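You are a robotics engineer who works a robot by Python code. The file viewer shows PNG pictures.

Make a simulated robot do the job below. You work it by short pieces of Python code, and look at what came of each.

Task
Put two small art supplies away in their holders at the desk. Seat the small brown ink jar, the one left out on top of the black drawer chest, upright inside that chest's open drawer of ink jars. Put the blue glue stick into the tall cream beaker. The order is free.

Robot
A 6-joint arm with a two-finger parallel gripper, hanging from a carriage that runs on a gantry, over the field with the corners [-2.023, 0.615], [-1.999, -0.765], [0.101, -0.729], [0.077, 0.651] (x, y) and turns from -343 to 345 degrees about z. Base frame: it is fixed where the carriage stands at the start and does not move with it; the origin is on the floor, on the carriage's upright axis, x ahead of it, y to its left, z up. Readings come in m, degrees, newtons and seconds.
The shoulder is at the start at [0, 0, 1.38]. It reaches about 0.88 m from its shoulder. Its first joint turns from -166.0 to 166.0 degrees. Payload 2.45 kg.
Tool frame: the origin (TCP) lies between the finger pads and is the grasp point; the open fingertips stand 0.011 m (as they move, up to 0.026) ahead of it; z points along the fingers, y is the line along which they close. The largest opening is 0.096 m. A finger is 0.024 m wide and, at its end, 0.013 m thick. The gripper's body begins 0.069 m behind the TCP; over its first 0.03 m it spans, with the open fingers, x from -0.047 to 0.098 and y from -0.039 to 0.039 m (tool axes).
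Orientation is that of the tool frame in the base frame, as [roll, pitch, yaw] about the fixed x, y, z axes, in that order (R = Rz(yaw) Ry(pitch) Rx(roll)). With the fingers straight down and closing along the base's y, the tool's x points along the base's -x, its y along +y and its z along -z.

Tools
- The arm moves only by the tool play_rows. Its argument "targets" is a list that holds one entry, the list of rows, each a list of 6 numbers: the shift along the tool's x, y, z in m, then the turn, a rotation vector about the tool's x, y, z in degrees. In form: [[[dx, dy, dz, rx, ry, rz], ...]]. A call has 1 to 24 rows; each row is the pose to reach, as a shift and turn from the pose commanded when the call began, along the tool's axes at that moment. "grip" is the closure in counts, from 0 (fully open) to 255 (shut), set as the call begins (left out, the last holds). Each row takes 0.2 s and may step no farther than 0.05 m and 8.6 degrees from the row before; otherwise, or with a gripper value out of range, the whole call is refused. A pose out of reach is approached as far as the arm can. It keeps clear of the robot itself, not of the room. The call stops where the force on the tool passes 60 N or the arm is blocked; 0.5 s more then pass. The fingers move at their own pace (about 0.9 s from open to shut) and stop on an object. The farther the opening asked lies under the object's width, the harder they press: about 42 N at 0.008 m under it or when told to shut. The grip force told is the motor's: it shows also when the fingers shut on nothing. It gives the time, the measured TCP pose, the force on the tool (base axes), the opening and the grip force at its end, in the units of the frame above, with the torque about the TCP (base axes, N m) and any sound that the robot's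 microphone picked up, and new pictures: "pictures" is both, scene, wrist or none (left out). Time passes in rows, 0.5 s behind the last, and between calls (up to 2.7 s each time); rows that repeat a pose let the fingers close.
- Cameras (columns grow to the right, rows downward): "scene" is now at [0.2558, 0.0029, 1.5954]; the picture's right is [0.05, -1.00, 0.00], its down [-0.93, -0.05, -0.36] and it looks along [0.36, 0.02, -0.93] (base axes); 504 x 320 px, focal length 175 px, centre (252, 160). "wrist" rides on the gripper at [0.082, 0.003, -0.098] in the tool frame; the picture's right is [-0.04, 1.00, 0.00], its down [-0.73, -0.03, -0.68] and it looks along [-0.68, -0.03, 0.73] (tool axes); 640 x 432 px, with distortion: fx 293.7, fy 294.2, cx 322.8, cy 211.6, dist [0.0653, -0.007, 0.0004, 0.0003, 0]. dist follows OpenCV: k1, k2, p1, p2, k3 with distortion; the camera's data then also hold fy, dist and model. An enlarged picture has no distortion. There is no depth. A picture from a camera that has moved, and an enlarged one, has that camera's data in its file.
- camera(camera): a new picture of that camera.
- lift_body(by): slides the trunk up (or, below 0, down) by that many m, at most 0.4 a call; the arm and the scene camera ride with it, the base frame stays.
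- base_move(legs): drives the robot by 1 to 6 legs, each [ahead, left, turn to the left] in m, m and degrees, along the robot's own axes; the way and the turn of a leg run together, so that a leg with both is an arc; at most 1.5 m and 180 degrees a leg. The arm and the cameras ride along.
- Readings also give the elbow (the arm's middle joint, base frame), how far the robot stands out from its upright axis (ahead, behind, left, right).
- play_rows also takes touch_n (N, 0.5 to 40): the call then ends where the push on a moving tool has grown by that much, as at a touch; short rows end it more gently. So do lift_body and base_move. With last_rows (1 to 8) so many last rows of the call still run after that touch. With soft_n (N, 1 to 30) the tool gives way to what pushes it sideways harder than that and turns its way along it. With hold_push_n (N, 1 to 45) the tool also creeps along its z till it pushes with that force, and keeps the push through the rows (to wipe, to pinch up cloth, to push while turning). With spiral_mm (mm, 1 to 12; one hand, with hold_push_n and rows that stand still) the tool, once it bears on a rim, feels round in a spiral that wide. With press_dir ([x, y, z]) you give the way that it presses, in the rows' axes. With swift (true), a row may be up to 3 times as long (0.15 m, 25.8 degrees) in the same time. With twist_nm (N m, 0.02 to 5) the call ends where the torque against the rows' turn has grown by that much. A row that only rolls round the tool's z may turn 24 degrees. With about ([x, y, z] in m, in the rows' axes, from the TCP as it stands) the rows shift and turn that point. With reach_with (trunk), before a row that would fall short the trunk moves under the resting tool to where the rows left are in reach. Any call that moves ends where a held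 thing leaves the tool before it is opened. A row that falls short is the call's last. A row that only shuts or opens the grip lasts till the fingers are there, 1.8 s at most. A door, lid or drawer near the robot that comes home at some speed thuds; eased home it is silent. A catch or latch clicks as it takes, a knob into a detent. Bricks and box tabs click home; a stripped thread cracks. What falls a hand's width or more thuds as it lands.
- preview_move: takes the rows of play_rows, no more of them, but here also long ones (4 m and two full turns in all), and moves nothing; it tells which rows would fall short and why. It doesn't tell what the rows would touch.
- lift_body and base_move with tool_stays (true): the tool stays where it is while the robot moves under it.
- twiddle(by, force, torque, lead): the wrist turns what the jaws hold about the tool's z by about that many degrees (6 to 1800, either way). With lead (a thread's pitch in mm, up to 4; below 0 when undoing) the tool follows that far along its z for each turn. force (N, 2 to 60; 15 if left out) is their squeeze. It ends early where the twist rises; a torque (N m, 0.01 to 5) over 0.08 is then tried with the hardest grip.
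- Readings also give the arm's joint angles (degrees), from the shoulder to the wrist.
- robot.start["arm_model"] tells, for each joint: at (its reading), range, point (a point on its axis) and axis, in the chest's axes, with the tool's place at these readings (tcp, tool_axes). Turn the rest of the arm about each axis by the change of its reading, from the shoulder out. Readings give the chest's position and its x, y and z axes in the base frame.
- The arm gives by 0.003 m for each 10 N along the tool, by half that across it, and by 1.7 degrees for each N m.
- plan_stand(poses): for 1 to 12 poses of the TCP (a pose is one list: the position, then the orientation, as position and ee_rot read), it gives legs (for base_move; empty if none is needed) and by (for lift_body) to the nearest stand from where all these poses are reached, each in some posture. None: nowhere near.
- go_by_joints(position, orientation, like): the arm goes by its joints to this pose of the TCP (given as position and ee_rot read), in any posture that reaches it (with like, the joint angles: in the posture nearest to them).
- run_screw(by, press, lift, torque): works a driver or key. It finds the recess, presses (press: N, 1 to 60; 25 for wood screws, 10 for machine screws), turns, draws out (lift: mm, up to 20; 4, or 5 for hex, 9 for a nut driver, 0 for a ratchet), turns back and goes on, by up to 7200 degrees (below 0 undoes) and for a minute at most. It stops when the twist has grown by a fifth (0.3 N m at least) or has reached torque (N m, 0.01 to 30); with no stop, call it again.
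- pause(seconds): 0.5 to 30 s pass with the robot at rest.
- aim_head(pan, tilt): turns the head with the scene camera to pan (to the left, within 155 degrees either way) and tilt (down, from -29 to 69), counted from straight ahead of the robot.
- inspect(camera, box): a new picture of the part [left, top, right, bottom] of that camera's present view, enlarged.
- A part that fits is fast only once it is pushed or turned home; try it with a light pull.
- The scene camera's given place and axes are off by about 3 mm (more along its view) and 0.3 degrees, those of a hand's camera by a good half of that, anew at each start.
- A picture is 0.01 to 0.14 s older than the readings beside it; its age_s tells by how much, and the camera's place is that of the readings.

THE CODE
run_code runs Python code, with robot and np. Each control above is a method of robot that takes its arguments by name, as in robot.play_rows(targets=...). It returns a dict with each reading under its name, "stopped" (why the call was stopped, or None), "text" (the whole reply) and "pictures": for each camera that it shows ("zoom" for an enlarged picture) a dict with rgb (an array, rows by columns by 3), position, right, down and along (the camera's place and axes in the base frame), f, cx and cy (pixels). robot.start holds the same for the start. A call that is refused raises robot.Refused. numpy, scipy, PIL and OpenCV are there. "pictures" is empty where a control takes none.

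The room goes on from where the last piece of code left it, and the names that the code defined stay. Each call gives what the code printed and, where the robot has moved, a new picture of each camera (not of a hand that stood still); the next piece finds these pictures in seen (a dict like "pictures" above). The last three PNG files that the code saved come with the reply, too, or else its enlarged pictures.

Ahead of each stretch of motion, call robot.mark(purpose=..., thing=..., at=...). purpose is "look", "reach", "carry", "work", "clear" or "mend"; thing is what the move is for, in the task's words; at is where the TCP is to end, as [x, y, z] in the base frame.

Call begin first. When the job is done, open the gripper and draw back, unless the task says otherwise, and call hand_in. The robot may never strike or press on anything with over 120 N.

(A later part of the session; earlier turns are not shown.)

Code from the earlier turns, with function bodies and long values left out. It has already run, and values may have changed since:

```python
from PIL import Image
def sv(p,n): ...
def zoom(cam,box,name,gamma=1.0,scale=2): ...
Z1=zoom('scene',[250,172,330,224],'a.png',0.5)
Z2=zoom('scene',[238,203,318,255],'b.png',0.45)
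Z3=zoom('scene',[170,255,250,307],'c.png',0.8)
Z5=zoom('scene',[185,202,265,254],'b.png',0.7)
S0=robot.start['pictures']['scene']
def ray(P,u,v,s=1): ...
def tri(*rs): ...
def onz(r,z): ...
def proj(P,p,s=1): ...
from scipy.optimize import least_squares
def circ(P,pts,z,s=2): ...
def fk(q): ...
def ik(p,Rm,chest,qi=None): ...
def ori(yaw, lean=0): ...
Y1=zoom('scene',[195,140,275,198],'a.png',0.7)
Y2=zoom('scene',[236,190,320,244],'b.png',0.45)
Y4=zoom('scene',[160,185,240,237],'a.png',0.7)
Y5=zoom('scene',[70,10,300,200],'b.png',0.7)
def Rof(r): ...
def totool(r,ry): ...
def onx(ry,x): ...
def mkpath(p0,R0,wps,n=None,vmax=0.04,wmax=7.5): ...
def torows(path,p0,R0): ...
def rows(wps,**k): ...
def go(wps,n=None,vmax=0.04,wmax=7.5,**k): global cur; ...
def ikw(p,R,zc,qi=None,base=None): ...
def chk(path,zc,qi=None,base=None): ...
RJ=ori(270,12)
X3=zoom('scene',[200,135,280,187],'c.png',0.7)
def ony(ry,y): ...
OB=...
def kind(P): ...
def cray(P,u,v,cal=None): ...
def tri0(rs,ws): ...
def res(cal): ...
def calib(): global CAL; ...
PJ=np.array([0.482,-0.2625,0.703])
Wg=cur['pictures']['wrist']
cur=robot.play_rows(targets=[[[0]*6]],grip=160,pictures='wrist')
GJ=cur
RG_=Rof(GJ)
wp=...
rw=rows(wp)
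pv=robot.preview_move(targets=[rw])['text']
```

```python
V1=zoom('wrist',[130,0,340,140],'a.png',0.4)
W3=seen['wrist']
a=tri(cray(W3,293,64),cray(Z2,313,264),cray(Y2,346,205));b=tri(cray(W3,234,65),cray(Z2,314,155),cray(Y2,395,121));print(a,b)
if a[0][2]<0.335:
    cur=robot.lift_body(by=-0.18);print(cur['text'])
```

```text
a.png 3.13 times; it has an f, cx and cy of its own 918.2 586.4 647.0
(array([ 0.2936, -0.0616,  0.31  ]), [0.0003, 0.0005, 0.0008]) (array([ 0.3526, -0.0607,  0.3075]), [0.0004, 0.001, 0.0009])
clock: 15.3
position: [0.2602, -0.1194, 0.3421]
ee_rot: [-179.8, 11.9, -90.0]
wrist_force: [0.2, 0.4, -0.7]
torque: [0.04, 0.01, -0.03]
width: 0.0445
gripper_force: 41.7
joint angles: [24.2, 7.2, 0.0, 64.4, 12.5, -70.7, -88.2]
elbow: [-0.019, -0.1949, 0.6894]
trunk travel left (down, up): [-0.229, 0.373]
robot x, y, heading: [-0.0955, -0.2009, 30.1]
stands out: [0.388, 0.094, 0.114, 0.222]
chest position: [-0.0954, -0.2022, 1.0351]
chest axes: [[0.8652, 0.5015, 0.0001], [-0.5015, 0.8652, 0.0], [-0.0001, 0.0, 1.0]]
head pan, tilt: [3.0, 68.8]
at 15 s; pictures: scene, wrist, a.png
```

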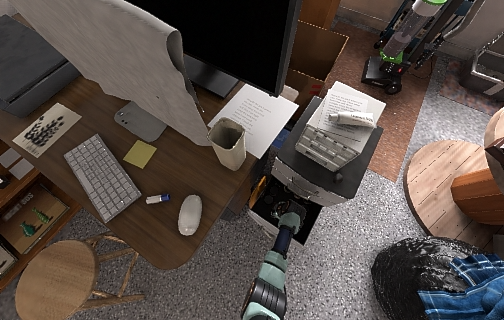

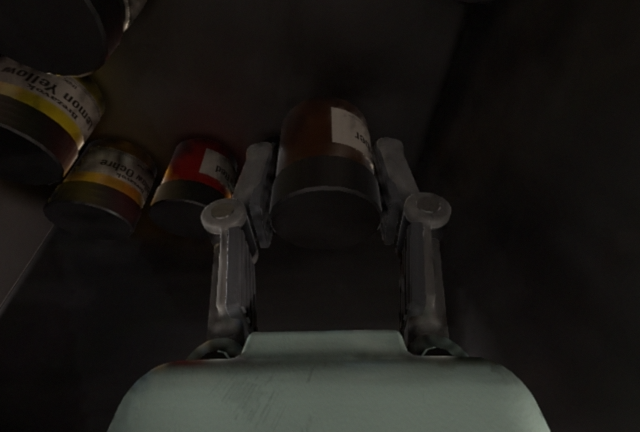

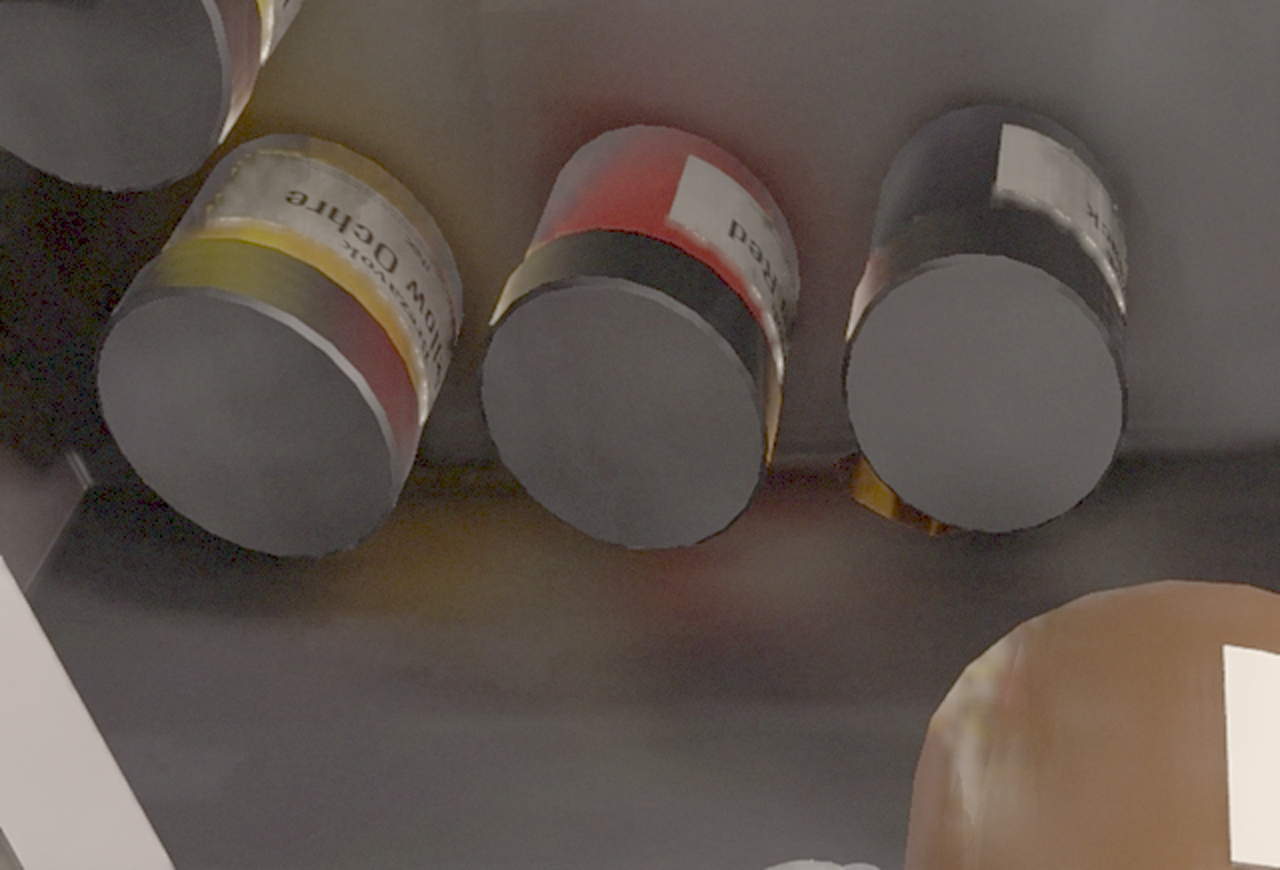

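```python
U1=zoom('scene',[185,112,275,174],'a.png',0.7)
U2=zoom('scene',[125,172,205,224],'b.png',0.7)
U3=zoom('scene',[110,10,290,160],'c.png',0.7)
robot.mark(purpose='carry',thing='small brown ink jar',at=[0.262,-0.121,0.295])
_=go([([0.262,-0.121,0.282],RG_)],vmax=0.005,touch_n=4)
```

```text
a.png 5.16 times; it has an f, cx and cy of its own 904.8 365.5 247.7
b.png 6.15 times; it has an f, cx and cy of its own 1078.8 787.4 -73.8
c.png 2.13 times; it has an f, cx and cy of its own 374.0 362.9 320.0
clock: 18.2
position: [0.2593, -0.1211, 0.3006]
ee_rot: [-179.8, 11.9, -90.0]
wrist_force: [0.4, -0.4, 0.6]
torque: [-0.01, 0.03, -0.01]
width: 0.0445
gripper_force: 41.5
joint angles: [24.5, 12.1, 0.0, 48.8, 13.6, -60.3, -91.2]
elbow: [0.0146, -0.1939, 0.7009]
joints allow a turn about the tool's z of: [260.0, -80.0]
trunk travel left (down, up): [-0.229, 0.373]
robot x, y, heading: [-0.0955, -0.2009, 30.1]
stands out: [0.387, 0.094, 0.114, 0.223]
chest position: [-0.0954, -0.2023, 1.0351]
chest axes: [[0.8652, 0.5015, 0.0], [-0.5015, 0.8652, -0.0001], [0.0, 0.0001, 1.0]]
head pan, tilt: [3.0, 68.8]
stopped in row 12: the force on the tool changed by as much as was asked; the commanded pose now lies on the row's line, as far along as the tool got
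at 18 s; pictures: scene, wrist, a.png, b.png, c.png
```

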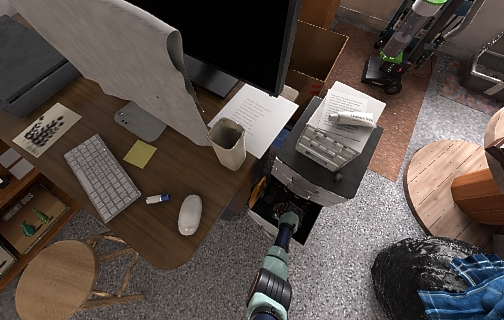

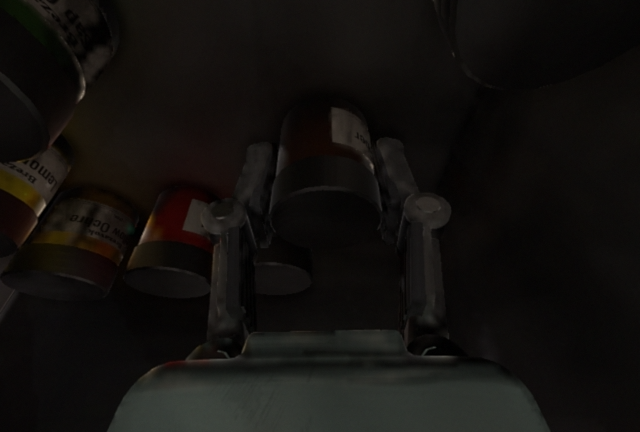

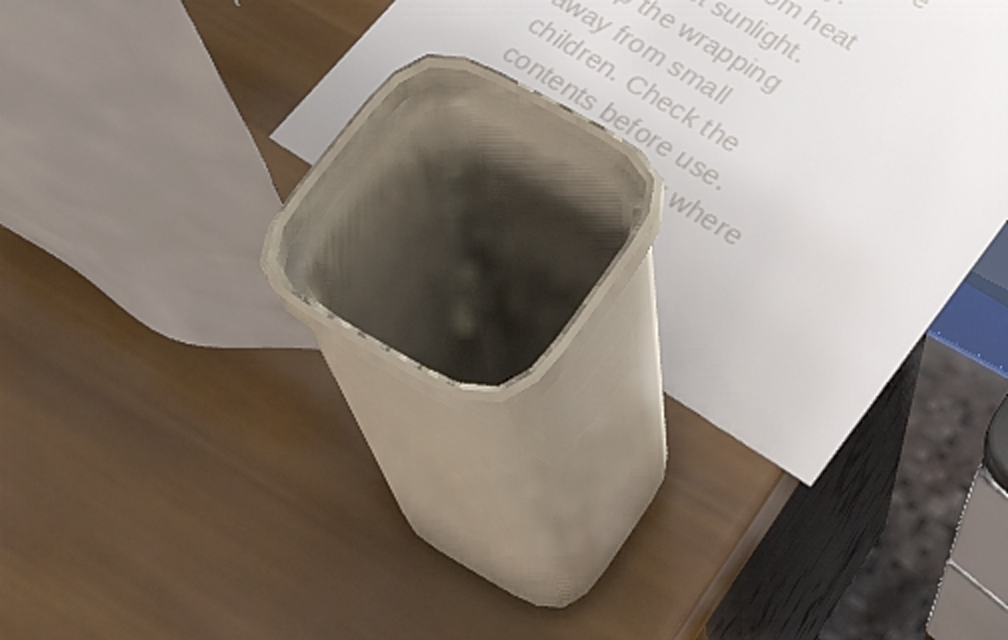

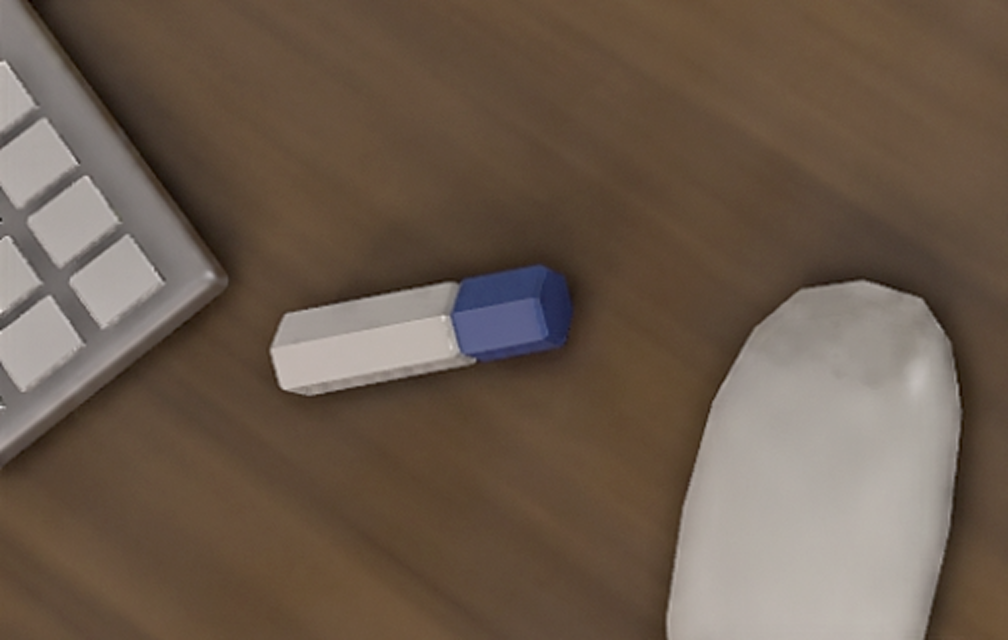

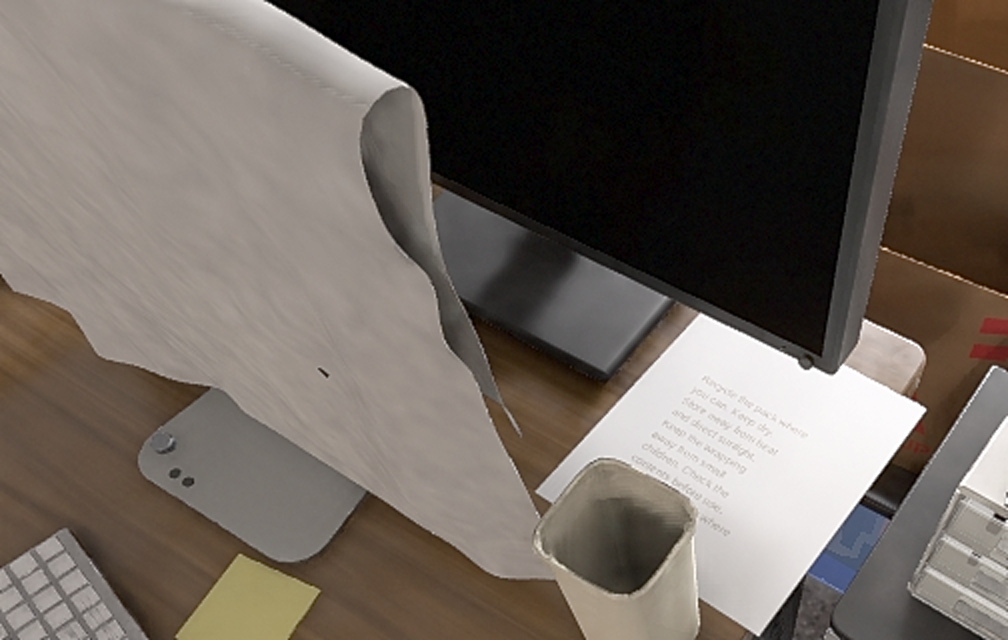

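```python
V2=zoom('wrist',[100,70,440,310],'a.png',0.4)
def ccirc(P,pts,z):
    q=np.array([onz(cray(P,u,v),z)[:2] for u,v in pts])
    r_=least_squares(lambda c:np.linalg.norm(q-c[:2],axis=1)-c[2],[*q.mean(0),0.02]);return r_.x.round(4)
print('red lid',tri(cray(seen['wrist'],172,282),cray(V1,622,418)))
OB['dpR'].append((U1,811,485));OB['dpL'].append((U1,269,138));OB['stickmid'].append((U2,451,317));OB['L1'].append((V1,622,418));OB['L2'].append((V1,985,398))
OB['covertip']=[(Z5,337,269),(Y1,405,277),(X3,243,154),(U3,522,438)]
OB['stickend']=[(Z3,328,418),(Y4,361,330),(U2,271,349)]
OB['capend']=[(Z3,477,277),(U2,541,297)]
calib()
print('cover top',tri(cray(Z5,229,231),cray(Y1,363,85),cray(U3,410,87)))
print('monitor low corner',tri(cray(Y1,872,64),cray(U3,833,374)),'top',tri(cray(Y5,818,289),cray(S0,234,133)))
rimU=[(428,56),(465,57),(590,120),(645,157),(663,185),(660,215),(545,375),(500,395),(455,390),(300,310),(266,275),(263,250),(285,205),(392,73)]
rimZ=[(480,178),(555,174),(636,180),(665,200),(678,250),(675,340),(660,420),(625,438),(550,440),(465,436),(433,418),(423,385),(432,240),(445,195)]
for z in (0.88,0.89,0.90,0.91):
    for P,rim in ((U1,rimU),(Z5,rimZ)):
        q=np.array([onz(cray(P,*p),z)[:2] for p in rim]);print(z,q.min(0),q.max(0))
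```

```text
a.png 1.84 times; it has an f, cx and cy of its own 540.4 411.7 256.0
red lid (array([ 0.3516, -0.061 ,  0.3148]), [0.0011, 0.0011])
[-0.001  -0.0021  0.0015  0.006  -0.0022  0.0046 -0.0011  0.0008  0.0014
 -0.0023 -0.0008 -0.0021] 10.610893792938176
chestBR (array([ 0.7076, -0.2997,  0.6623]), [0.0002, 0.0005, 0.0006])
trayBR (array([ 0.6359, -0.2154,  0.8213]), [0.0003, 0.0009, 0.0005, 0.001])
trayBL (array([ 0.6419, -0.0538,  0.8225]), [0.0003, 0.0007, 0.0005])
papBR (array([ 0.6162, -0.163 ,  0.8268]), [0.0002, 0.0002, 0.0001])
papFR (array([ 0.4704, -0.1941,  0.8252]), [0.0002, 0.0003, 0.0008, 0.0008, 0.0006, 0.0005])
papFL (array([ 0.4454, -0.0778,  0.8269]), [0.0006, 0.0005, 0.0007, 0.0006])
tube1 (array([ 0.5332, -0.2169,  0.8285]), [0.0003, 0.0004, 0.0005, 0.0002, 0.0002])
tube2 (array([ 0.5746, -0.1898,  0.8293]), [0.0002, 0.0003, 0.0001, 0.0003])
dpR (array([0.3088, 0.0238, 0.7411]), [0.0004, 0.0006, 0.0002, 0.0002])
dpL (array([0.317 , 0.2389, 0.7402]), [0.0003, 0.0006, 0.0003, 0.0004])
note (array([0.0871, 0.3064, 0.7471]), [0.0002, 0.0002])
L1 (array([ 0.352 , -0.0602,  0.3133]), [0.0008, 0.0003, 0.0007])
L2 (array([ 0.2935, -0.0611,  0.3125]), [0.0004, 0.0004, 0.0001])
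R2 (array([ 0.2893, -0.2385,  0.316 ]), [0.0, 0.0])
R3 (array([ 0.2293, -0.2408,  0.3126]), [0.0, 0.0])
R4 (array([ 0.2127, -0.1975,  0.3132]), [0.0, 0.0])
jar (array([ 0.4824, -0.2616,  0.7179]), [0.0007, 0.0008, 0.0002, 0.0001])
stickmid (array([0.0542, 0.1922, 0.755 ]), [0.0001, 0.0003, 0.0005])
traybase (array([ 0.6378, -0.2147,  0.6616]), [0.001, 0.0009, 0.0006])
covertip (array([0.2695, 0.1534, 0.9258]), [0.0004, 0.0005, 0.0002, 0.0003])
stickend (array([0.0267, 0.2205, 0.7571]), [0.0002, 0.0005, 0.0003])
capend (array([0.0679, 0.1776, 0.7565]), [0.0005, 0.0005])
cover top (array([0.2719, 0.1387, 1.1028]), [0.0012, 0.0003, 0.001])
monitor low corner (array([0.4942, 0.0771, 0.8045]), [0.0005, 0.0005]) top (array([0.521 , 0.0786, 1.1333]), [0.0067, 0.0067])
0.88 [0.2315 0.063 ] [0.3096 0.1408]
0.88 [0.2246 0.0564] [0.3016 0.1347]
0.89 [0.2286 0.0594] [0.3046 0.1351]
0.89 [0.2251 0.0557] [0.301  0.1329]
0.9 [0.2257 0.0559] [0.2996 0.1294]
0.9 [0.2256 0.055 ] [0.3004 0.131 ]
0.91 [0.2228 0.0523] [0.2946 0.1237]
0.91 [0.226  0.0542] [0.2998 0.1292]
at 18 s; pictures: a.png
```

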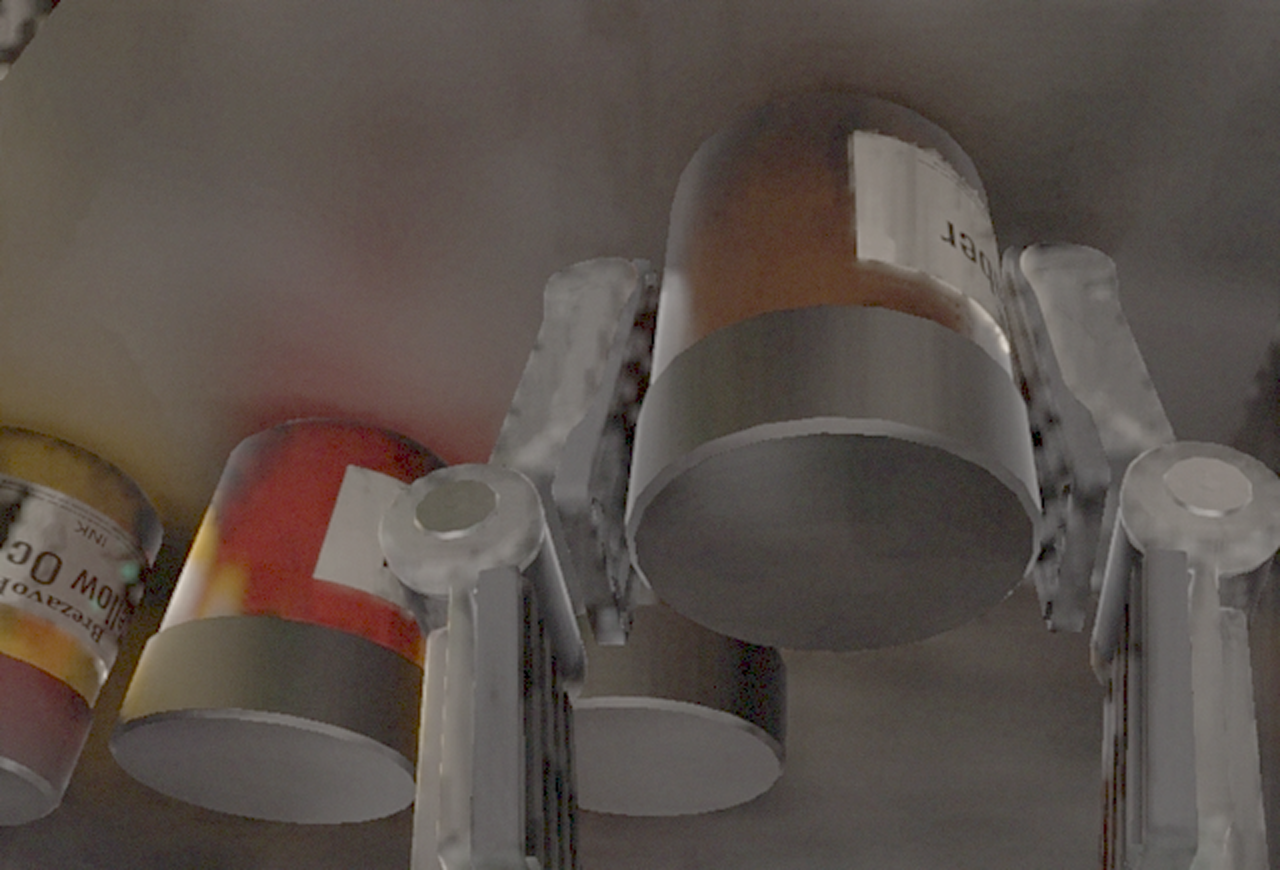

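```python
for P,pts in ((U2,[(287,312),(458,281),(271,349),(451,317),(540,265),(541,297)]),(Z3,[(319,391),(418,297),(328,418),(429,320),(470,247),(477,277)])):
    print([onz(cray(P,*p),0.757)[:2].tolist() for p in pts])
RS=ori(314,-45);PS=np.array([0.03,0.225,0.77]);RB=ori(270,30);PB=np.array([0.263,0.085,0.90])
for base in ([-0.096,-0.202,30],[-0.2,-0.15,30],[-0.25,-0.1,30]):
  for zc in (1.2,1.25,1.3,1.35,1.4):
    print(base,zc)
    for n,p,R in [('mid',[0.1,-0.03,0.84],ori(290,-10)),('pre',PS-0.05*RS[:,2]+[0,0,0.02],RS),('stick',PS,RS),('mid2',[0.15,0.1,0.95],ori(290,-5)),('overB',PB+[0,0,0.09],RB),('B',PB,RB)]:
        best=min((ikw(p,R,zc,qi,base) for qi in ([-30,30,0,70,-30,-95,-40],[0,30,0,70,30,-95,-60])),key=lambda t:t[1])
        print('   ',n,best[0].tolist(),best[1],best[2].tolist())
```

```text
30] 1.35
    mid [-18.7, -9.5, 0.0, 118.3, -9.5, -113.3, -64.7] 0.0 [[-0.111, -0.219, 0.995], [0.086, 0.006, 1.058]]
    pre [-60.8, 51.1, 0.0, 12.7, -29.3, -97.5, -38.4] 0.99 [[-0.1, 0.096, 1.156], [-0.103, 0.353, 0.989]]
    stick [-58.1, 46.0, 0.0, 12.7, -30.4, -90.9, -37.9] 1.94 [[-0.087, 0.078, 1.13], [-0.079, 0.318, 0.941]]
    mid2 [-23.1, 10.8, 0.0, 108.9, -5.1, -115.0, -59.6] 5.85 [[-0.035, -0.12, 1.009], [0.134, 0.105, 1.128]]
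    overB [3.9, 17.1, 0.0, 111.2, 28.8, -111.3, -49.2] 0.0 [[0.028, -0.141, 1.022], [0.263, -0.026, 1.182]]
    B [3.9, 11.3, 0.0, 101.1, 26.9, -97.2, -56.8] 0.0 [[-0.002, -0.156, 1.01], [0.263, -0.026, 1.092]]
[-0.096, -0.202, 30] 1.4
    mid [-18.7, -10.5, 0.0, 109.8, -9.0, -103.9, -63.1] 0.0 [[-0.115, -0.223, 1.045], [0.086, 0.006, 1.058]]
    pre [-60.7, 47.6, 0.0, 12.7, -28.9, -91.8, -36.7] 3.29 [[-0.099, 0.084, 1.188], [-0.103, 0.33, 1.006]]
    stick [-58.0, 42.7, 0.0, 12.7, -30.2, -85.1, -36.3] 4.52 [[-0.087, 0.064, 1.164], [-0.079, 0.294, 0.962]]
    mid2 [-23.2, 11.0, 0.0, 103.9, -4.8, -115.0, -59.0] 2.18 [[-0.034, -0.119, 1.06], [0.141, 0.114, 1.155]]
    overB [3.9, 13.4, 0.0, 106.1, 27.5, -103.6, -53.5] 0.0 [[0.009, -0.15, 1.064], [0.263, -0.026, 1.182]]
    B [3.9, 9.7, 0.0, 93.6, 26.7, -89.2, -60.9] 0.0 [[-0.011, -0.16, 1.057], [0.263, -0.026, 1.092]]
[-0.2, -0.15, 30] 1.2
    mid [2.3, -3.1, 0.0, 129.2, -12.5, -115.0, -89.7] 8.64 [[-0.185, -0.142, 0.845], [0.051, -0.018, 0.994]]
    pre [-48.2, 35.5, 0.0, 62.6, -44.7, -115.0, -71.5] 6.33 [[-0.152, 0.08, 0.933], [-0.089, 0.38, 0.94]]
    stick [-45.5, 28.4, 0.0, 69.1, -43.6, -115.0, -72.4] 2.63 [[-0.15, 0.044, 0.906], [-0.073, 0.34, 0.909]]
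    mid2 [-8.1, 22.2, 0.0, 110.0, -7.8, -115.0, -77.1] 14.72 [[-0.068, -0.046, 0.886], [0.128, 0.108, 1.063]]
    overB [15.1, 38.4, 0.0, 98.0, 37.2, -115.0, -51.3] 5.85 [[0.04, -0.086, 0.945], [0.269, -0.026, 1.14]]
    B [15.0, 32.4, 0.0, 96.6, 33.0, -115.0, -56.7] 1.11 [[0.013, -0.093, 0.921], [0.264, -0.025, 1.084]]
[-0.2, -0.15, 30] 1.25
    mid [2.0, -2.2, 0.0, 123.2, -11.8, -115.0, -88.2] 5.17 [[-0.18, -0.139, 0.895], [0.067, -0.009, 1.021]]
    pre [-48.8, 33.8, 0.0, 60.1, -41.7, -115.0, -67.1] 3.07 [[-0.156, 0.073, 0.976], [-0.097, 0.373, 0.961]]
    stick [-46.0, 27.8, 0.0, 63.9, -40.7, -113.3, -67.3] 0.0 [[-0.152, 0.041, 0.954], [-0.079, 0.338, 0.927]]
    mid2 [-7.9, 20.4, 0.0, 107.3, -6.9, -115.0, -76.3] 11.36 [[-0.076, -0.053, 0.931], [0.131, 0.108, 1.088]]
    overB [15.0, 34.8, 0.0, 97.5, 34.7, -115.0, -54.3] 3.3 [[0.024, -0.09, 0.98], [0.265, -0.025, 1.158]]
    B [15.0, 29.1, 0.0, 93.6, 31.2, -111.0, -60.5] 0.0 [[-0.003, -0.097, 0.958], [0.263, -0.026, 1.092]]
[-0.2, -0.15, 30] 1.3
    mid [1.6, -1.0, 0.0, 117.1, -11.2, -115.0, -86.6] 1.63 [[-0.174, -0.136, 0.945], [0.081, 0.002, 1.046]]
    pre [-49.3, 31.9, 0.0, 58.0, -39.2, -114.1, -63.3] 0.0 [[-0.16, 0.064, 1.019], [-0.104, 0.363, 0.982]]
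    stick [-46.0, 30.0, 0.0, 50.8, -38.3, -104.9, -60.0] 0.0 [[-0.149, 0.052, 1.011], [-0.079, 0.338, 0.927]]
    mid2 [-7.9, 19.1, 0.0, 103.9, -6.2, -115.0, -75.5] 7.9 [[-0.081, -0.057, 0.977], [0.136, 0.111, 1.113]]
    overB [15.0, 31.9, 0.0, 96.3, 32.6, -115.0, -57.3] 0.55 [[0.011, -0.093, 1.019], [0.263, -0.026, 1.178]]
    B [15.0, 26.0, 0.0, 88.7, 29.9, -104.2, -64.8] 0.0 [[-0.018, -0.101, 0.998], [0.263, -0.026, 1.092]]
[-0.2, -0.15, 30] 1.35
    mid [1.4, -1.5, 0.0, 110.3, -10.5, -109.9, -84.9] 0.0 [[-0.176, -0.137, 0.995], [0.086, 0.006, 1.058]]
    pre [-49.3, 34.8, 0.0, 43.3, -36.6, -104.8, -55.6] 0.0 [[-0.157, 0.078, 1.08], [-0.104, 0.363, 0.982]]
    stick [-46.0, 37.5, 0.0, 26.9, -36.8, -91.8, -49.8] 0.0 [[-0.141, 0.087, 1.091], [-0.079, 0.338, 0.927]]
    mid2 [-7.9, 18.4, 0.0, 100.2, -5.7, -115.0, -74.9] 4.33 [[-0.084, -0.06, 1.025], [0.139, 0.114, 1.139]]
    overB [15.0, 28.4, 0.0, 92.8, 30.9, -109.7, -61.4] 0.0 [[-0.006, -0.098, 1.056], [0.263, -0.026, 1.182]]
    B [15.0, 24.0, 0.0, 82.3, 29.1, -96.8, -69.0] 0.0 [[-0.029, -0.104, 1.041], [0.263, -0.026, 1.092]]
[-0.2, -0.15, 30] 1.4
    mid [1.4, -2.5, 0.0, 101.9, -10.1, -100.7, -83.2] 0.0 [[-0.181, -0.14, 1.045], [0.086, 0.006, 1.058]]
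    pre [-49.3, 45.4, 0.0, 12.7, -35.2, -87.9, -43.9] 0.55 [[-0.149, 0.123, 1.177], [-0.104, 0.358, 0.986]]
    stick [-45.9, 40.7, 0.0, 12.7, -37.0, -80.5, -43.4] 2.3 [[-0.137, 0.101, 1.155], [-0.082, 0.316, 0.945]]
    mid2 [-8.0, 17.8, 0.0, 96.5, -5.3, -115.0, -74.3] 0.66 [[-0.087, -0.062, 1.074], [0.143, 0.117, 1.166]]
    overB [15.0, 25.5, 0.0, 87.6, 29.7, -102.7, -65.6] 0.0 [[-0.021, -0.102, 1.096], [0.263, -0.026, 1.182]]
    B [15.0, 23.2, 0.0, 74.1, 28.9, -89.0, -73.3] 0.0 [[-0.033, -0.105, 1.089], [0.263, -0.026, 1.092]]
[-0.25, -0.1, 30] 1.2
    mid [13.0, 3.2, 0.0, 123.3, -12.6, -115.0, -100.4] 7.68 [[-0.196, -0.084, 0.849], [0.058, -0.006, 1.0]]
    pre [-41.2, 24.6, 0.0, 82.7, -49.1, -115.0, -84.2] 5.34 [[-0.192, 0.071, 0.893], [-0.095, 0.356, 0.949]]
    stick [-38.3, 21.7, 0.0, 81.5, -46.4, -115.0, -82.4] 1.28 [[-0.189, 0.053, 0.884], [-0.077, 0.336, 0.919]]
    mid2 [0.9, 26.5, 0.0, 104.6, -7.9, -115.0, -86.0] 13.8 [[-0.084, -0.008, 0.899], [0.137, 0.115, 1.072]]
    overB [21.8, 45.1, 0.0, 85.8, 37.4, -115.0, -59.6] 5.17 [[0.024, -0.061, 0.976], [0.275, -0.025, 1.148]]
    B [21.8, 38.4, 0.0, 86.2, 33.5, -115.0, -64.5] 0.59 [[-0.004, -0.064, 0.945], [0.263, -0.025, 1.088]]
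[-0.25, -0.1, 30] 1.25
    mid [12.8, 3.6, 0.0, 117.9, -11.8, -115.0, -98.9] 4.19 [[-0.194, -0.083, 0.899], [0.072, -0.0, 1.027]]
    pre [-41.9, 24.6, 0.0, 76.6, -45.6, -115.0, -78.2] 2.4 [[-0.194, 0.071, 0.943], [-0.098, 0.362, 0.967]]
    stick [-38.6, 21.5, 0.0, 73.9, -43.6, -111.1, -76.0] 0.0 [[-0.19, 0.052, 0.934], [-0.079, 0.337, 0.927]]
    mid2 [1.0, 24.1, 0.0, 102.7, -7.0, -115.0, -85.2] 10.48 [[-0.094, -0.014, 0.942], [0.138, 0.115, 1.095]]
    overB [21.7, 41.1, 0.0, 86.4, 35.1, -115.0, -62.3] 2.72 [[0.008, -0.062, 1.007], [0.268, -0.025, 1.163]]
    B [21.8, 35.0, 0.0, 83.1, 31.8, -110.2, -68.5] 0.0 [[-0.02, -0.066, 0.981], [0.263, -0.026, 1.092]]
[-0.25, -0.1, 30] 1.3
    mid [12.6, 4.3, 0.0, 112.4, -11.1, -115.0, -97.5] 0.62 [[-0.19, -0.082, 0.95], [0.084, 0.005, 1.054]]
    pre [-42.4, 24.5, 0.0, 70.4, -42.6, -113.3, -72.5] 0.0 [[-0.195, 0.071, 0.993], [-0.104, 0.363, 0.982]]
    stick [-38.6, 22.6, 0.0, 62.8, -41.4, -103.7, -68.9] 0.0 [[-0.188, 0.058, 0.987], [-0.079, 0.337, 0.927]]
    mid2 [1.1, 22.5, 0.0, 100.0, -6.3, -115.0, -84.5] 7.04 [[-0.102, -0.018, 0.987], [0.139, 0.116, 1.119]]
    overB [21.8, 37.8, 0.0, 86.1, 33.1, -115.0, -65.1] 0.04 [[-0.007, -0.065, 1.042], [0.263, -0.026, 1.182]]
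    B [21.8, 32.4, 0.0, 77.9, 30.6, -103.5, -72.7] 0.0 [[-0.031, -0.069, 1.021], [0.263, -0.026, 1.092]]
[-0.25, -0.1, 30] 1.35
    mid [12.5, 2.7, 0.0, 105.5, -10.5, -107.5, -95.7] 0.0 [[-0.199, -0.084, 0.998], [0.087, 0.007, 1.058]]
    pre [-42.4, 25.7, 0.0, 58.9, -40.2, -105.6, -65.3] 0.0 [[-0.193, 0.078, 1.047], [-0.104, 0.363, 0.982]]
    stick [-38.6, 26.2, 0.0, 47.2, -40.1, -94.6, -60.9] 0.0 [[-0.181, 0.076, 1.048], [-0.079, 0.337, 0.927]]
    mid2 [1.0, 21.3, 0.0, 96.9, -5.8, -115.0, -83.8] 3.49 [[-0.107, -0.021, 1.033], [0.142, 0.117, 1.145]]
    overB [21.8, 34.4, 0.0, 82.2, 31.5, -108.9, -69.3] 0.0 [[-0.022, -0.067, 1.079], [0.263, -0.026, 1.182]]
    B [21.8, 31.0, 0.0, 70.9, 29.9, -96.2, -77.0] 0.0 [[-0.039, -0.069, 1.065], [0.263, -0.026, 1.092]]
[-0.25, -0.1, 30] 1.4
    mid [12.5, 1.7, 0.0, 97.2, -10.1, -98.3, -94.0] 0.0 [[-0.205, -0.086, 1.047], [0.087, 0.007, 1.058]]
    pre [-42.4, 29.9, 0.0, 41.9, -38.7, -95.7, -57.1] 0.0 [[-0.187, 0.099, 1.111], [-0.104, 0.363, 0.982]]
    stick [-38.6, 38.9, 0.0, 12.7, -41.1, -77.5, -46.8] 0.4 [[-0.158, 0.133, 1.147], [-0.08, 0.334, 0.93]]
    mid2 [1.0, 20.3, 0.0, 93.6, -5.4, -114.6, -83.2] 0.0 [[-0.113, -0.024, 1.081], [0.144, 0.118, 1.171]]
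    overB [21.8, 32.0, 0.0, 76.6, 30.4, -102.1, -73.5] 0.0 [[-0.034, -0.069, 1.119], [0.263, -0.026, 1.182]]
    B [21.8, 30.9, 0.0, 61.7, 29.7, -88.1, -81.6] 0.0 [[-0.039, -0.069, 1.115], [0.263, -0.026, 1.092]]
at 18 s; pictures: none, as the robot has not moved
```

```python
for P,pts in ((U2,[(287,312),(458,281),(271,349),(451,317),(540,265),(541,297)]),(Z3,[(319,391),(418,297),(328,418),(429,320),(470,247),(477,277)])):
    print([onz(cray(P,*p),0.757)[:2].tolist() for p in pts])
RS=ori(314,-45);PS=np.array([0.026,0.228,0.769]);HS=PS+[0,0,0.04]
wp2=[([0.245,-0.12,0.68],RG_),([0.17,-0.055,0.80],ori(275,15)),([0.075,0.09,0.84],ori(290,0)),([0.035,0.19,0.83],ori(307,-28)),(HS,RS)]
pth=mkpath(np.array([0.26,-0.121,0.546]),RG_,wp2);print(len(pth))
q=chk(pth+[(PS,RS)],1.28,cur['joint angles'])
```

```text
[[0.0345, 0.2233], [0.0608, 0.1956], [0.0266, 0.2203], [0.0539, 0.1912], [0.0737, 0.1823], [0.0684, 0.1771]]
[[0.0336, 0.2246], [0.061, 0.1964], [0.0265, 0.2204], [0.0548, 0.1918], [0.0758, 0.1813], [0.0675, 0.1777]]
21
[ 0.26  -0.121  0.561] [24.4, 9.6, 0.0, 55.9, 13.1, -64.6, -89.8] 0.0 [[-0.001, -0.193, 0.937], [0.259, -0.167, 0.778]]
[ 0.258 -0.121  0.591] [24.3, 6.2, 0.0, 66.8, 12.4, -72.0, -88.0] 0.0 [[-0.021, -0.195, 0.932], [0.257, -0.167, 0.808]]
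[ 0.254 -0.121  0.63 ] [24.2, 3.0, 0.0, 78.4, 12.0, -80.2, -86.0] 0.0 [[-0.041, -0.197, 0.928], [0.253, -0.167, 0.847]]
[ 0.248 -0.12   0.666] [24.0, 0.8, 0.0, 88.0, 11.8, -87.3, -84.3] 0.0 [[-0.054, -0.198, 0.926], [0.246, -0.166, 0.883]]
[ 0.239 -0.117  0.701] [23.7, -1.0, 0.0, 96.3, 12.3, -93.9, -83.4] 0.0 [[-0.065, -0.199, 0.925], [0.239, -0.165, 0.917]]
[ 0.222 -0.105  0.736] [21.8, -3.0, 0.0, 105.0, 13.3, -100.1, -81.1] 0.0 [[-0.078, -0.2, 0.925], [0.224, -0.156, 0.952]]
[ 0.201 -0.086  0.768] [18.2, -5.0, 0.0, 113.0, 14.3, -105.4, -77.2] 0.0 [[-0.09, -0.202, 0.924], [0.204, -0.14, 0.983]]
[ 0.179 -0.064  0.793] [13.7, -6.6, 0.0, 119.2, 15.2, -108.9, -72.6] 0.0 [[-0.099, -0.203, 0.924], [0.183, -0.121, 1.007]]
[ 0.158 -0.041  0.808] [6.9, -7.2, 0.0, 122.9, 13.5, -111.2, -68.3] 0.0 [[-0.103, -0.205, 0.924], [0.164, -0.091, 1.023]]
[ 0.136 -0.011  0.82 ] [-3.0, -6.3, 0.0, 125.0, 9.8, -114.1, -62.7] 0.0 [[-0.097, -0.203, 0.924], [0.14, -0.048, 1.038]]
[0.112 0.024 0.83 ] [-13.4, -4.8, 0.0, 124.8, 6.1, -115.0, -57.0] 0.79 [[-0.091, -0.198, 0.924], [0.113, -0.004, 1.044]]
[0.092 0.059 0.837] [-22.6, -2.4, 0.0, 122.3, 2.9, -115.0, -52.5] 1.9 [[-0.082, -0.185, 0.925], [0.088, 0.039, 1.044]]
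[0.076 0.089 0.84 ] [-29.4, 0.8, 0.0, 118.0, 0.1, -115.0, -50.3] 2.8 [[-0.074, -0.167, 0.927], [0.069, 0.078, 1.041]]
[0.064 0.114 0.839] [-36.1, 4.7, 0.0, 111.7, -5.6, -115.0, -50.0] 3.75 [[-0.069, -0.142, 0.93], [0.048, 0.121, 1.033]]
[0.054 0.138 0.838] [-41.5, 9.4, 0.0, 103.6, -11.2, -115.0, -50.7] 4.51 [[-0.066, -0.114, 0.937], [0.027, 0.166, 1.022]]
[0.045 0.16  0.835] [-45.9, 14.9, 0.0, 93.9, -16.3, -115.0, -51.9] 4.93 [[-0.065, -0.079, 0.947], [0.007, 0.211, 1.011]]
[0.038 0.18  0.832] [-49.6, 21.2, 0.0, 82.3, -21.1, -115.0, -53.1] 4.91 [[-0.066, -0.043, 0.963], [-0.012, 0.256, 0.999]]
[0.033 0.198 0.828] [-52.7, 28.0, 0.0, 69.2, -25.6, -115.0, -53.4] 4.31 [[-0.071, -0.005, 0.985], [-0.032, 0.299, 0.987]]
[0.029 0.213 0.82 ] [-55.7, 34.3, 0.0, 56.2, -29.7, -115.0, -52.3] 2.91 [[-0.079, 0.027, 1.008], [-0.056, 0.33, 0.974]]
[0.027 0.224 0.813] [-57.6, 37.7, 0.0, 48.3, -32.6, -115.0, -51.6] 1.51 [[-0.086, 0.042, 1.022], [-0.074, 0.343, 0.964]]
[0.026 0.228 0.809] [-58.5, 38.8, 0.0, 45.3, -34.0, -115.0, -51.5] 0.81 [[-0.089, 0.048, 1.027], [-0.082, 0.347, 0.96]]
[0.026 0.228 0.769] [-58.6, 40.3, 0.0, 36.0, -32.0, -108.4, -46.7] 0.0 [[-0.089, 0.054, 1.033], [-0.083, 0.341, 0.926]]
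at 18 s; pictures: none, as the robot has not moved
```

```python
RS=ori(314,-42);PS=np.array([0.0317,0.2208,0.770]);HS=PS-0.045*RS[:,2]
wp2=[([0.245,-0.12,0.68],RG_),([0.17,-0.055,0.80],ori(272,15)),([0.085,0.085,0.83],ori(285,8)),([0.035,0.19,0.822],ori(302,-14)),(HS,RS)]
pth=mkpath(np.array([0.26,-0.121,0.56]),RG_,wp2);print(len(pth),HS)
q=chk(pth[6:]+[(PS,RS)],1.30,cur['joint angles'])
print('mouse',tri(cray(Z3,706,119),cray(Y4,722,286),cray(U2,862,281)))
RB=ori(270,32)
wp3=[([0.09,0.14,0.925],ori(297,-8)),([0.17,0.09,0.985],ori(278,20)),([0.263,0.085,1.0],RB)]
q=chk(mkpath(PS+[0,0,0.1],RS,wp3)+[([0.263,0.085,0.9],RB)],1.40,q)
```

```text
21 [0.01078323 0.24245995 0.80344152]
[ 0.19  -0.076  0.782] [16.1, -6.8, 0.0, 113.6, 14.3, -103.2, -73.8] 0.0 [[-0.102, -0.204, 0.944], [0.191, -0.131, 0.997]]
[ 0.169 -0.054  0.801] [11.2, -8.5, 0.0, 118.6, 14.8, -105.2, -68.7] 0.0 [[-0.111, -0.208, 0.944], [0.171, -0.112, 1.015]]
[ 0.149 -0.026  0.811] [3.3, -8.6, 0.0, 121.1, 12.9, -107.0, -64.1] 0.0 [[-0.111, -0.21, 0.945], [0.152, -0.077, 1.027]]
[0.127 0.008 0.821] [-5.9, -7.4, 0.0, 122.0, 10.8, -108.6, -58.3] 0.0 [[-0.103, -0.208, 0.944], [0.133, -0.036, 1.038]]
[0.107 0.045 0.827] [-15.0, -4.8, 0.0, 120.9, 8.7, -110.2, -52.9] 0.0 [[-0.091, -0.198, 0.944], [0.114, 0.007, 1.045]]
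[0.088 0.079 0.83 ] [-22.5, -1.5, 0.0, 118.2, 7.0, -111.4, -49.0] 0.0 [[-0.079, -0.181, 0.945], [0.096, 0.047, 1.049]]
[0.072 0.11  0.829] [-30.3, 3.1, 0.0, 113.2, 2.3, -113.7, -47.2] 0.0 [[-0.068, -0.154, 0.948], [0.074, 0.097, 1.051]]
[0.057 0.141 0.828] [-37.3, 8.3, 0.0, 105.9, -2.6, -115.0, -46.8] 0.32 [[-0.062, -0.122, 0.955], [0.051, 0.148, 1.047]]
[0.045 0.169 0.825] [-42.7, 13.6, 0.0, 97.1, -7.1, -115.0, -47.6] 0.9 [[-0.06, -0.089, 0.964], [0.027, 0.195, 1.038]]
[0.035 0.191 0.822] [-46.9, 18.8, 0.0, 87.7, -11.3, -115.0, -49.3] 1.21 [[-0.061, -0.058, 0.977], [0.006, 0.237, 1.028]]
[0.027 0.207 0.819] [-50.8, 23.8, 0.0, 78.0, -16.7, -115.0, -49.4] 1.12 [[-0.068, -0.028, 0.991], [-0.019, 0.273, 1.017]]
[0.02  0.222 0.814] [-54.2, 28.9, 0.0, 67.6, -21.5, -115.0, -49.5] 0.61 [[-0.075, 0.0, 1.008], [-0.045, 0.304, 1.006]]
[0.014 0.234 0.809] [-57.1, 33.7, 0.0, 56.8, -25.9, -114.3, -49.3] 0.0 [[-0.084, 0.024, 1.026], [-0.069, 0.328, 0.992]]
[0.012 0.24  0.805] [-58.8, 38.1, 0.0, 45.9, -28.7, -111.9, -48.2] 0.0 [[-0.091, 0.045, 1.044], [-0.086, 0.343, 0.976]]
[0.011 0.242 0.803] [-59.6, 40.5, 0.0, 39.9, -29.9, -110.4, -47.3] 0.0 [[-0.093, 0.055, 1.055], [-0.093, 0.349, 0.968]]
[0.032 0.221 0.77 ] [-57.3, 37.1, 0.0, 39.7, -30.4, -106.1, -47.4] 0.0 [[-0.084, 0.04, 1.04], [-0.072, 0.327, 0.935]]
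mouse (array([0.1148, 0.1094, 0.7758]), [0.0067, 0.0037, 0.0037])
[0.035 0.215 0.873] [-56.3, 33.5, 0.0, 48.0, -29.5, -108.5, -49.1] 0.0 [[-0.082, 0.023, 1.125], [-0.063, 0.317, 1.044]]
[0.041 0.201 0.881] [-53.9, 27.9, 0.0, 61.2, -27.0, -111.8, -51.3] 0.0 [[-0.074, -0.005, 1.104], [-0.043, 0.296, 1.063]]
[0.052 0.185 0.891] [-50.1, 22.4, 0.0, 74.3, -23.1, -114.2, -52.9] 0.0 [[-0.067, -0.036, 1.087], [-0.015, 0.266, 1.086]]
[0.063 0.169 0.901] [-45.8, 18.3, 0.0, 84.2, -18.5, -115.0, -53.7] 0.31 [[-0.059, -0.061, 1.075], [0.014, 0.235, 1.105]]
[0.076 0.154 0.913] [-40.9, 14.8, 0.0, 92.2, -13.3, -115.0, -54.3] 0.7 [[-0.054, -0.084, 1.067], [0.044, 0.202, 1.122]]
[0.089 0.141 0.924] [-35.4, 12.2, 0.0, 98.8, -7.5, -115.0, -54.7] 0.92 [[-0.05, -0.102, 1.062], [0.073, 0.168, 1.137]]
[0.103 0.128 0.937] [-30.3, 9.7, 0.0, 105.4, -2.6, -115.0, -54.0] 0.74 [[-0.049, -0.12, 1.057], [0.096, 0.134, 1.153]]
[0.117 0.114 0.951] [-24.6, 7.8, 0.0, 111.0, 2.6, -115.0, -53.2] 0.54 [[-0.047, -0.134, 1.054], [0.117, 0.098, 1.169]]
[0.134 0.102 0.966] [-18.6, 6.8, 0.0, 115.1, 8.3, -115.0, -52.4] 0.23 [[-0.044, -0.144, 1.053], [0.14, 0.064, 1.182]]
[0.154 0.093 0.978] [-12.3, 6.7, 0.0, 117.2, 14.5, -114.2, -51.4] 0.0 [[-0.038, -0.15, 1.053], [0.163, 0.033, 1.192]]
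[0.179 0.089 0.987] [-6.5, 7.3, 0.0, 116.8, 20.1, -111.7, -50.9] 0.0 [[-0.031, -0.154, 1.053], [0.188, 0.008, 1.194]]
[0.215 0.086 0.994] [-0.9, 9.4, 0.0, 113.8, 24.6, -108.4, -51.7] 0.0 [[-0.015, -0.154, 1.057], [0.22, -0.013, 1.193]]
[0.247 0.085 0.999] [3.1, 11.9, 0.0, 109.8, 28.0, -105.4, -52.6] 0.0 [[0.002, -0.153, 1.061], [0.249, -0.027, 1.19]]
[0.263 0.085 1.   ] [4.7, 13.3, 0.0, 107.5, 29.6, -103.8, -53.1] 0.0 [[0.01, -0.153, 1.064], [0.263, -0.033, 1.188]]
[0.263 0.085 0.9  ] [4.7, 9.1, 0.0, 93.7, 28.6, -88.1, -61.8] 0.0 [[-0.012, -0.163, 1.056], [0.263, -0.033, 1.088]]
at 18 s; pictures: none, as the robot has not moved
```

```python
robot.mark(purpose='clear',thing='small brown ink jar',at=[0.26,-0.121,0.566])
cur=robot.play_rows(targets=[[[0]*6]],grip=88,pictures='wrist');print(cur['width'],cur['position'],cur['wrist_force'],cur['stopped'])
Image.fromarray((255*(cur['pictures']['wrist']['rgb']/255.)**.45).astype(np.uint8)).save('a.png')
if cur['width']>0.057:
    cur=robot.lift_body(by=0.265);print(cur['text'])
    V3=zoom('wrist',[200,0,440,160],'b.png',0.45)
```

```text
0.0628 [0.2593, -0.1211, 0.3006] [0.2, 0.3, -0.4] None
clock: 22.5
position: [0.2608, -0.1226, 0.5647]
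ee_rot: [-179.8, 11.9, -90.0]
wrist_force: [-0.1, 0.4, -0.8]
torque: [-0.01, 0.03, 0.01]
width: 0.0625
gripper_force: 0.1
joint angles: [24.5, 12.4, 0.0, 48.3, 13.7, -60.0, -91.3]
elbow: [0.0143, -0.1865, 0.9634]
trunk travel left (down, up): [-0.494, 0.108]
robot x, y, heading: [-0.0955, -0.2009, 30.1]
stands out: [0.396, 0.094, 0.114, 0.224]
chest position: [-0.0971, -0.2018, 1.3014]
chest axes: [[0.8652, 0.5015, 0.0], [-0.5015, 0.8652, 0.0], [0.0, 0.0, 1.0]]
head pan, tilt: [3.0, 68.8]
b.png 2.70 times; it has an f, cx and cy of its own 792.8 327.3 563.2
at 23 s; pictures: scene, wrist, a.png, b.png
```

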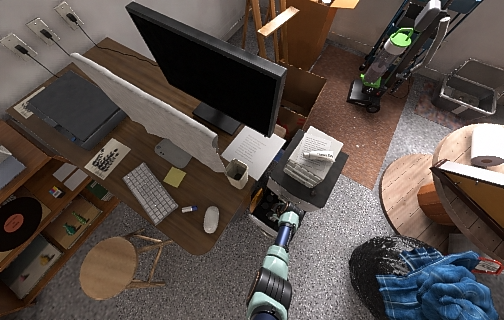

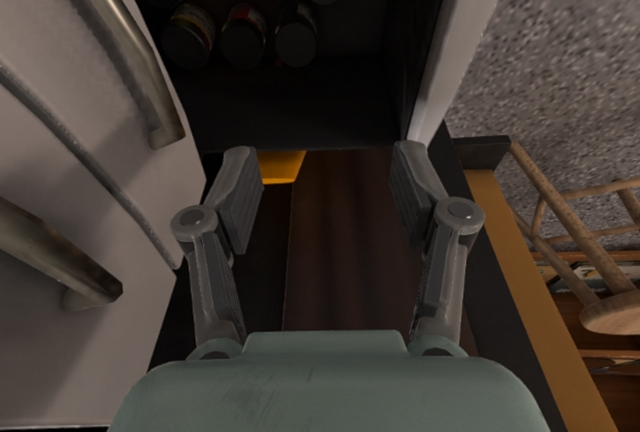

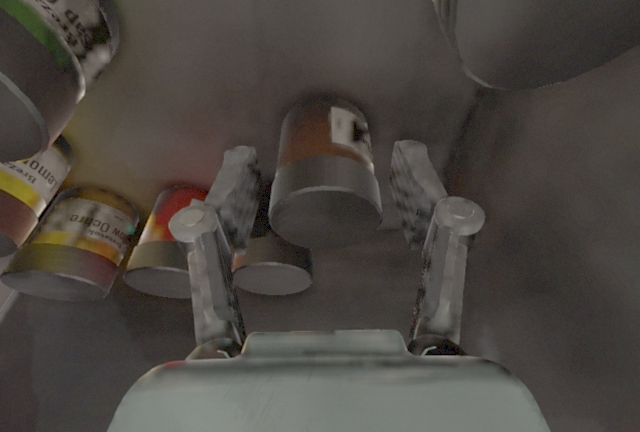

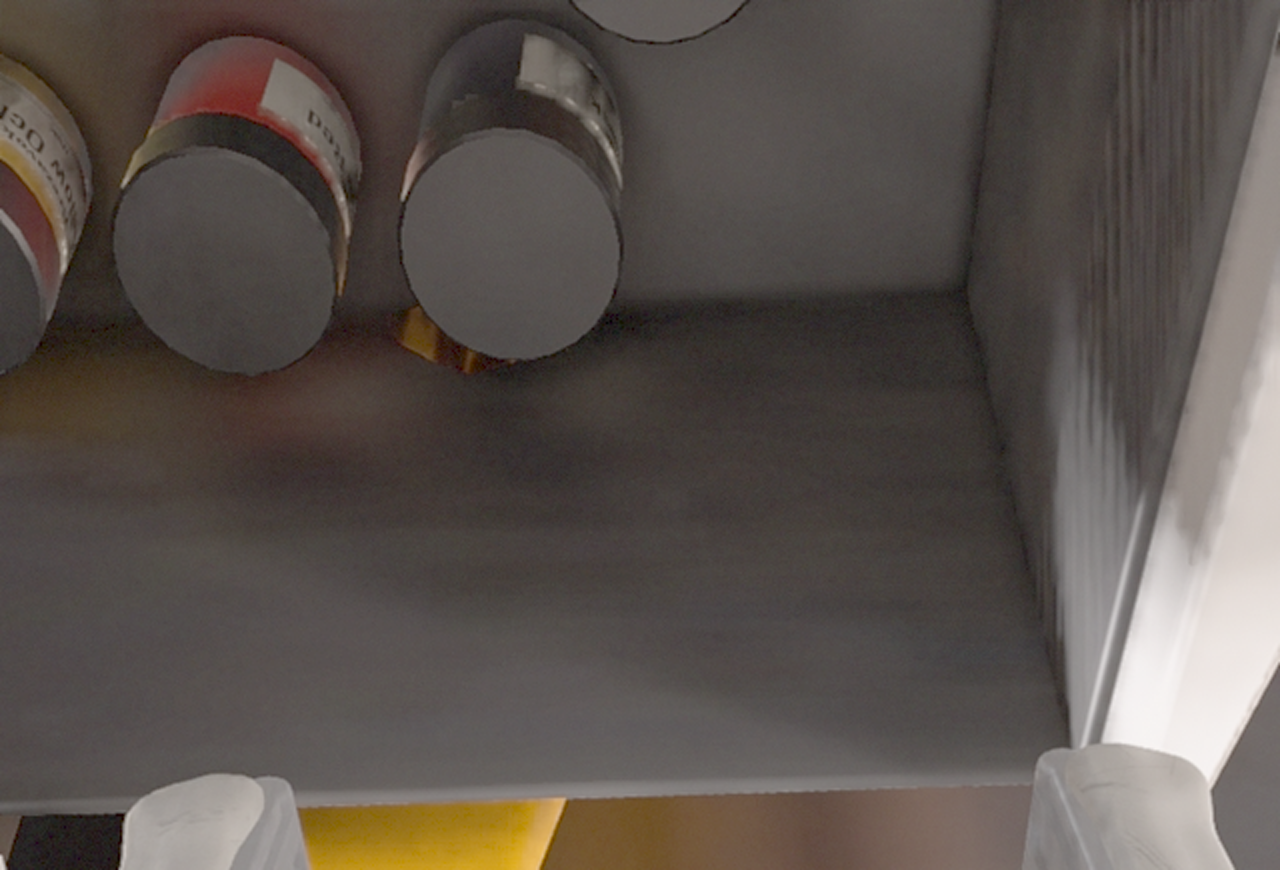

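```python
wp2=[([0.24,-0.118,0.69],RG_),([0.17,-0.055,0.80],ori(272,15)),([0.085,0.085,0.835],ori(285,10)),([0.035,0.197,0.818],ori(302,-9)),(HS,RS)]
rw=rows(wp2);print(len(rw));pv=robot.preview_move(targets=[rw])['text'];print(pv)
if 'every row is in reach' in pv:
    robot.mark(purpose='reach',thing='blue glue stick',at=PS.tolist())
    go(wp2,grip=150)
```

```text
22
every row is in reach
clock: 27.5
position: [0.0086, 0.2425, 0.8053]
ee_rot: [-179.9, -41.8, -45.6]
wrist_force: [0.1, -0.4, 0.2]
torque: [0.01, 0.0, -0.02]
width: 0.0395
gripper_force: 0.0
joint angles: [-59.7, 39.9, 0.0, 41.2, -30.1, -110.7, -47.9]
elbow: [-0.0956, 0.0496, 1.0514]
joints allow a turn about the tool's z of: [220.0, -120.0]
trunk travel left (down, up): [-0.494, 0.108]
robot x, y, heading: [-0.0955, -0.2009, 30.1]
stands out: [0.352, 0.094, 0.538, 0.11]
chest position: [-0.0971, -0.2018, 1.3014]
chest axes: [[0.8652, 0.5015, 0.0], [-0.5015, 0.8652, 0.0], [0.0, 0.0, 1.0]]
head pan, tilt: [3.0, 68.8]
at 27 s; pictures: scene, wrist
```

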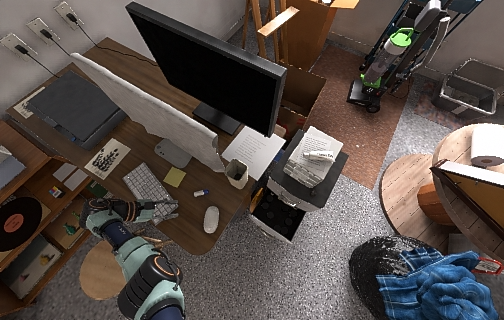

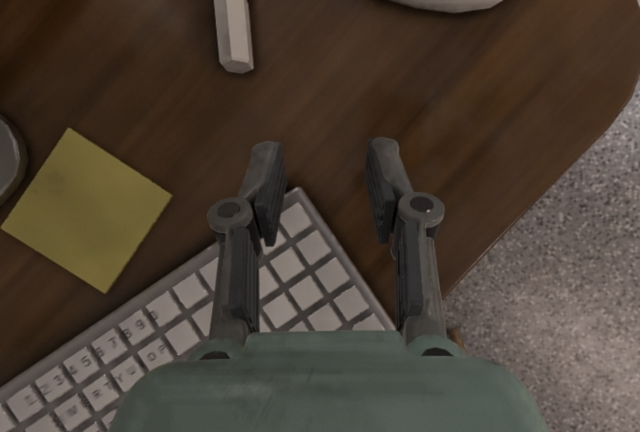

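```python
T1=zoom('scene',[160,165,250,237],'a.png',0.7)
T2=zoom('wrist',[160,0,310,100],'b.png',0.7)
T3=zoom('scene',[238,187,322,241],'c.png',0.45)
W4=seen['wrist']
print('kb corner',tri(cray(Z3,256,388),cray(Y4,320,287),cray(U2,229,281)),tri(cray(Z3,256,388),cray(U2,229,281),cray(W4,299,186)))
print('note corner',tri(cray(Z3,116,179),cray(Y4,303,78),cray(W4,172,195)))
```

```text
a.png 4.44 times; it has an f, cx and cy of its own 779.2 460.9 -22.2
b.png 4.38 times; it has an f, cx and cy of its own 1285.8 694.6 904.5
c.png 5.93 times; it has an f, cx and cy of its own 1038.9 86.1 -160.0
kb corner (array([0.0289, 0.2503, 0.74  ]), [0.0002, 0.0003, 0.0003]) (array([0.0283, 0.2503, 0.7389]), [0.0003, 0.0009, 0.0012])
note corner (array([0.0855, 0.3111, 0.7358]), [0.001, 0.001, 0.0005])
at 27 s; pictures: a.png, b.png, c.png
```

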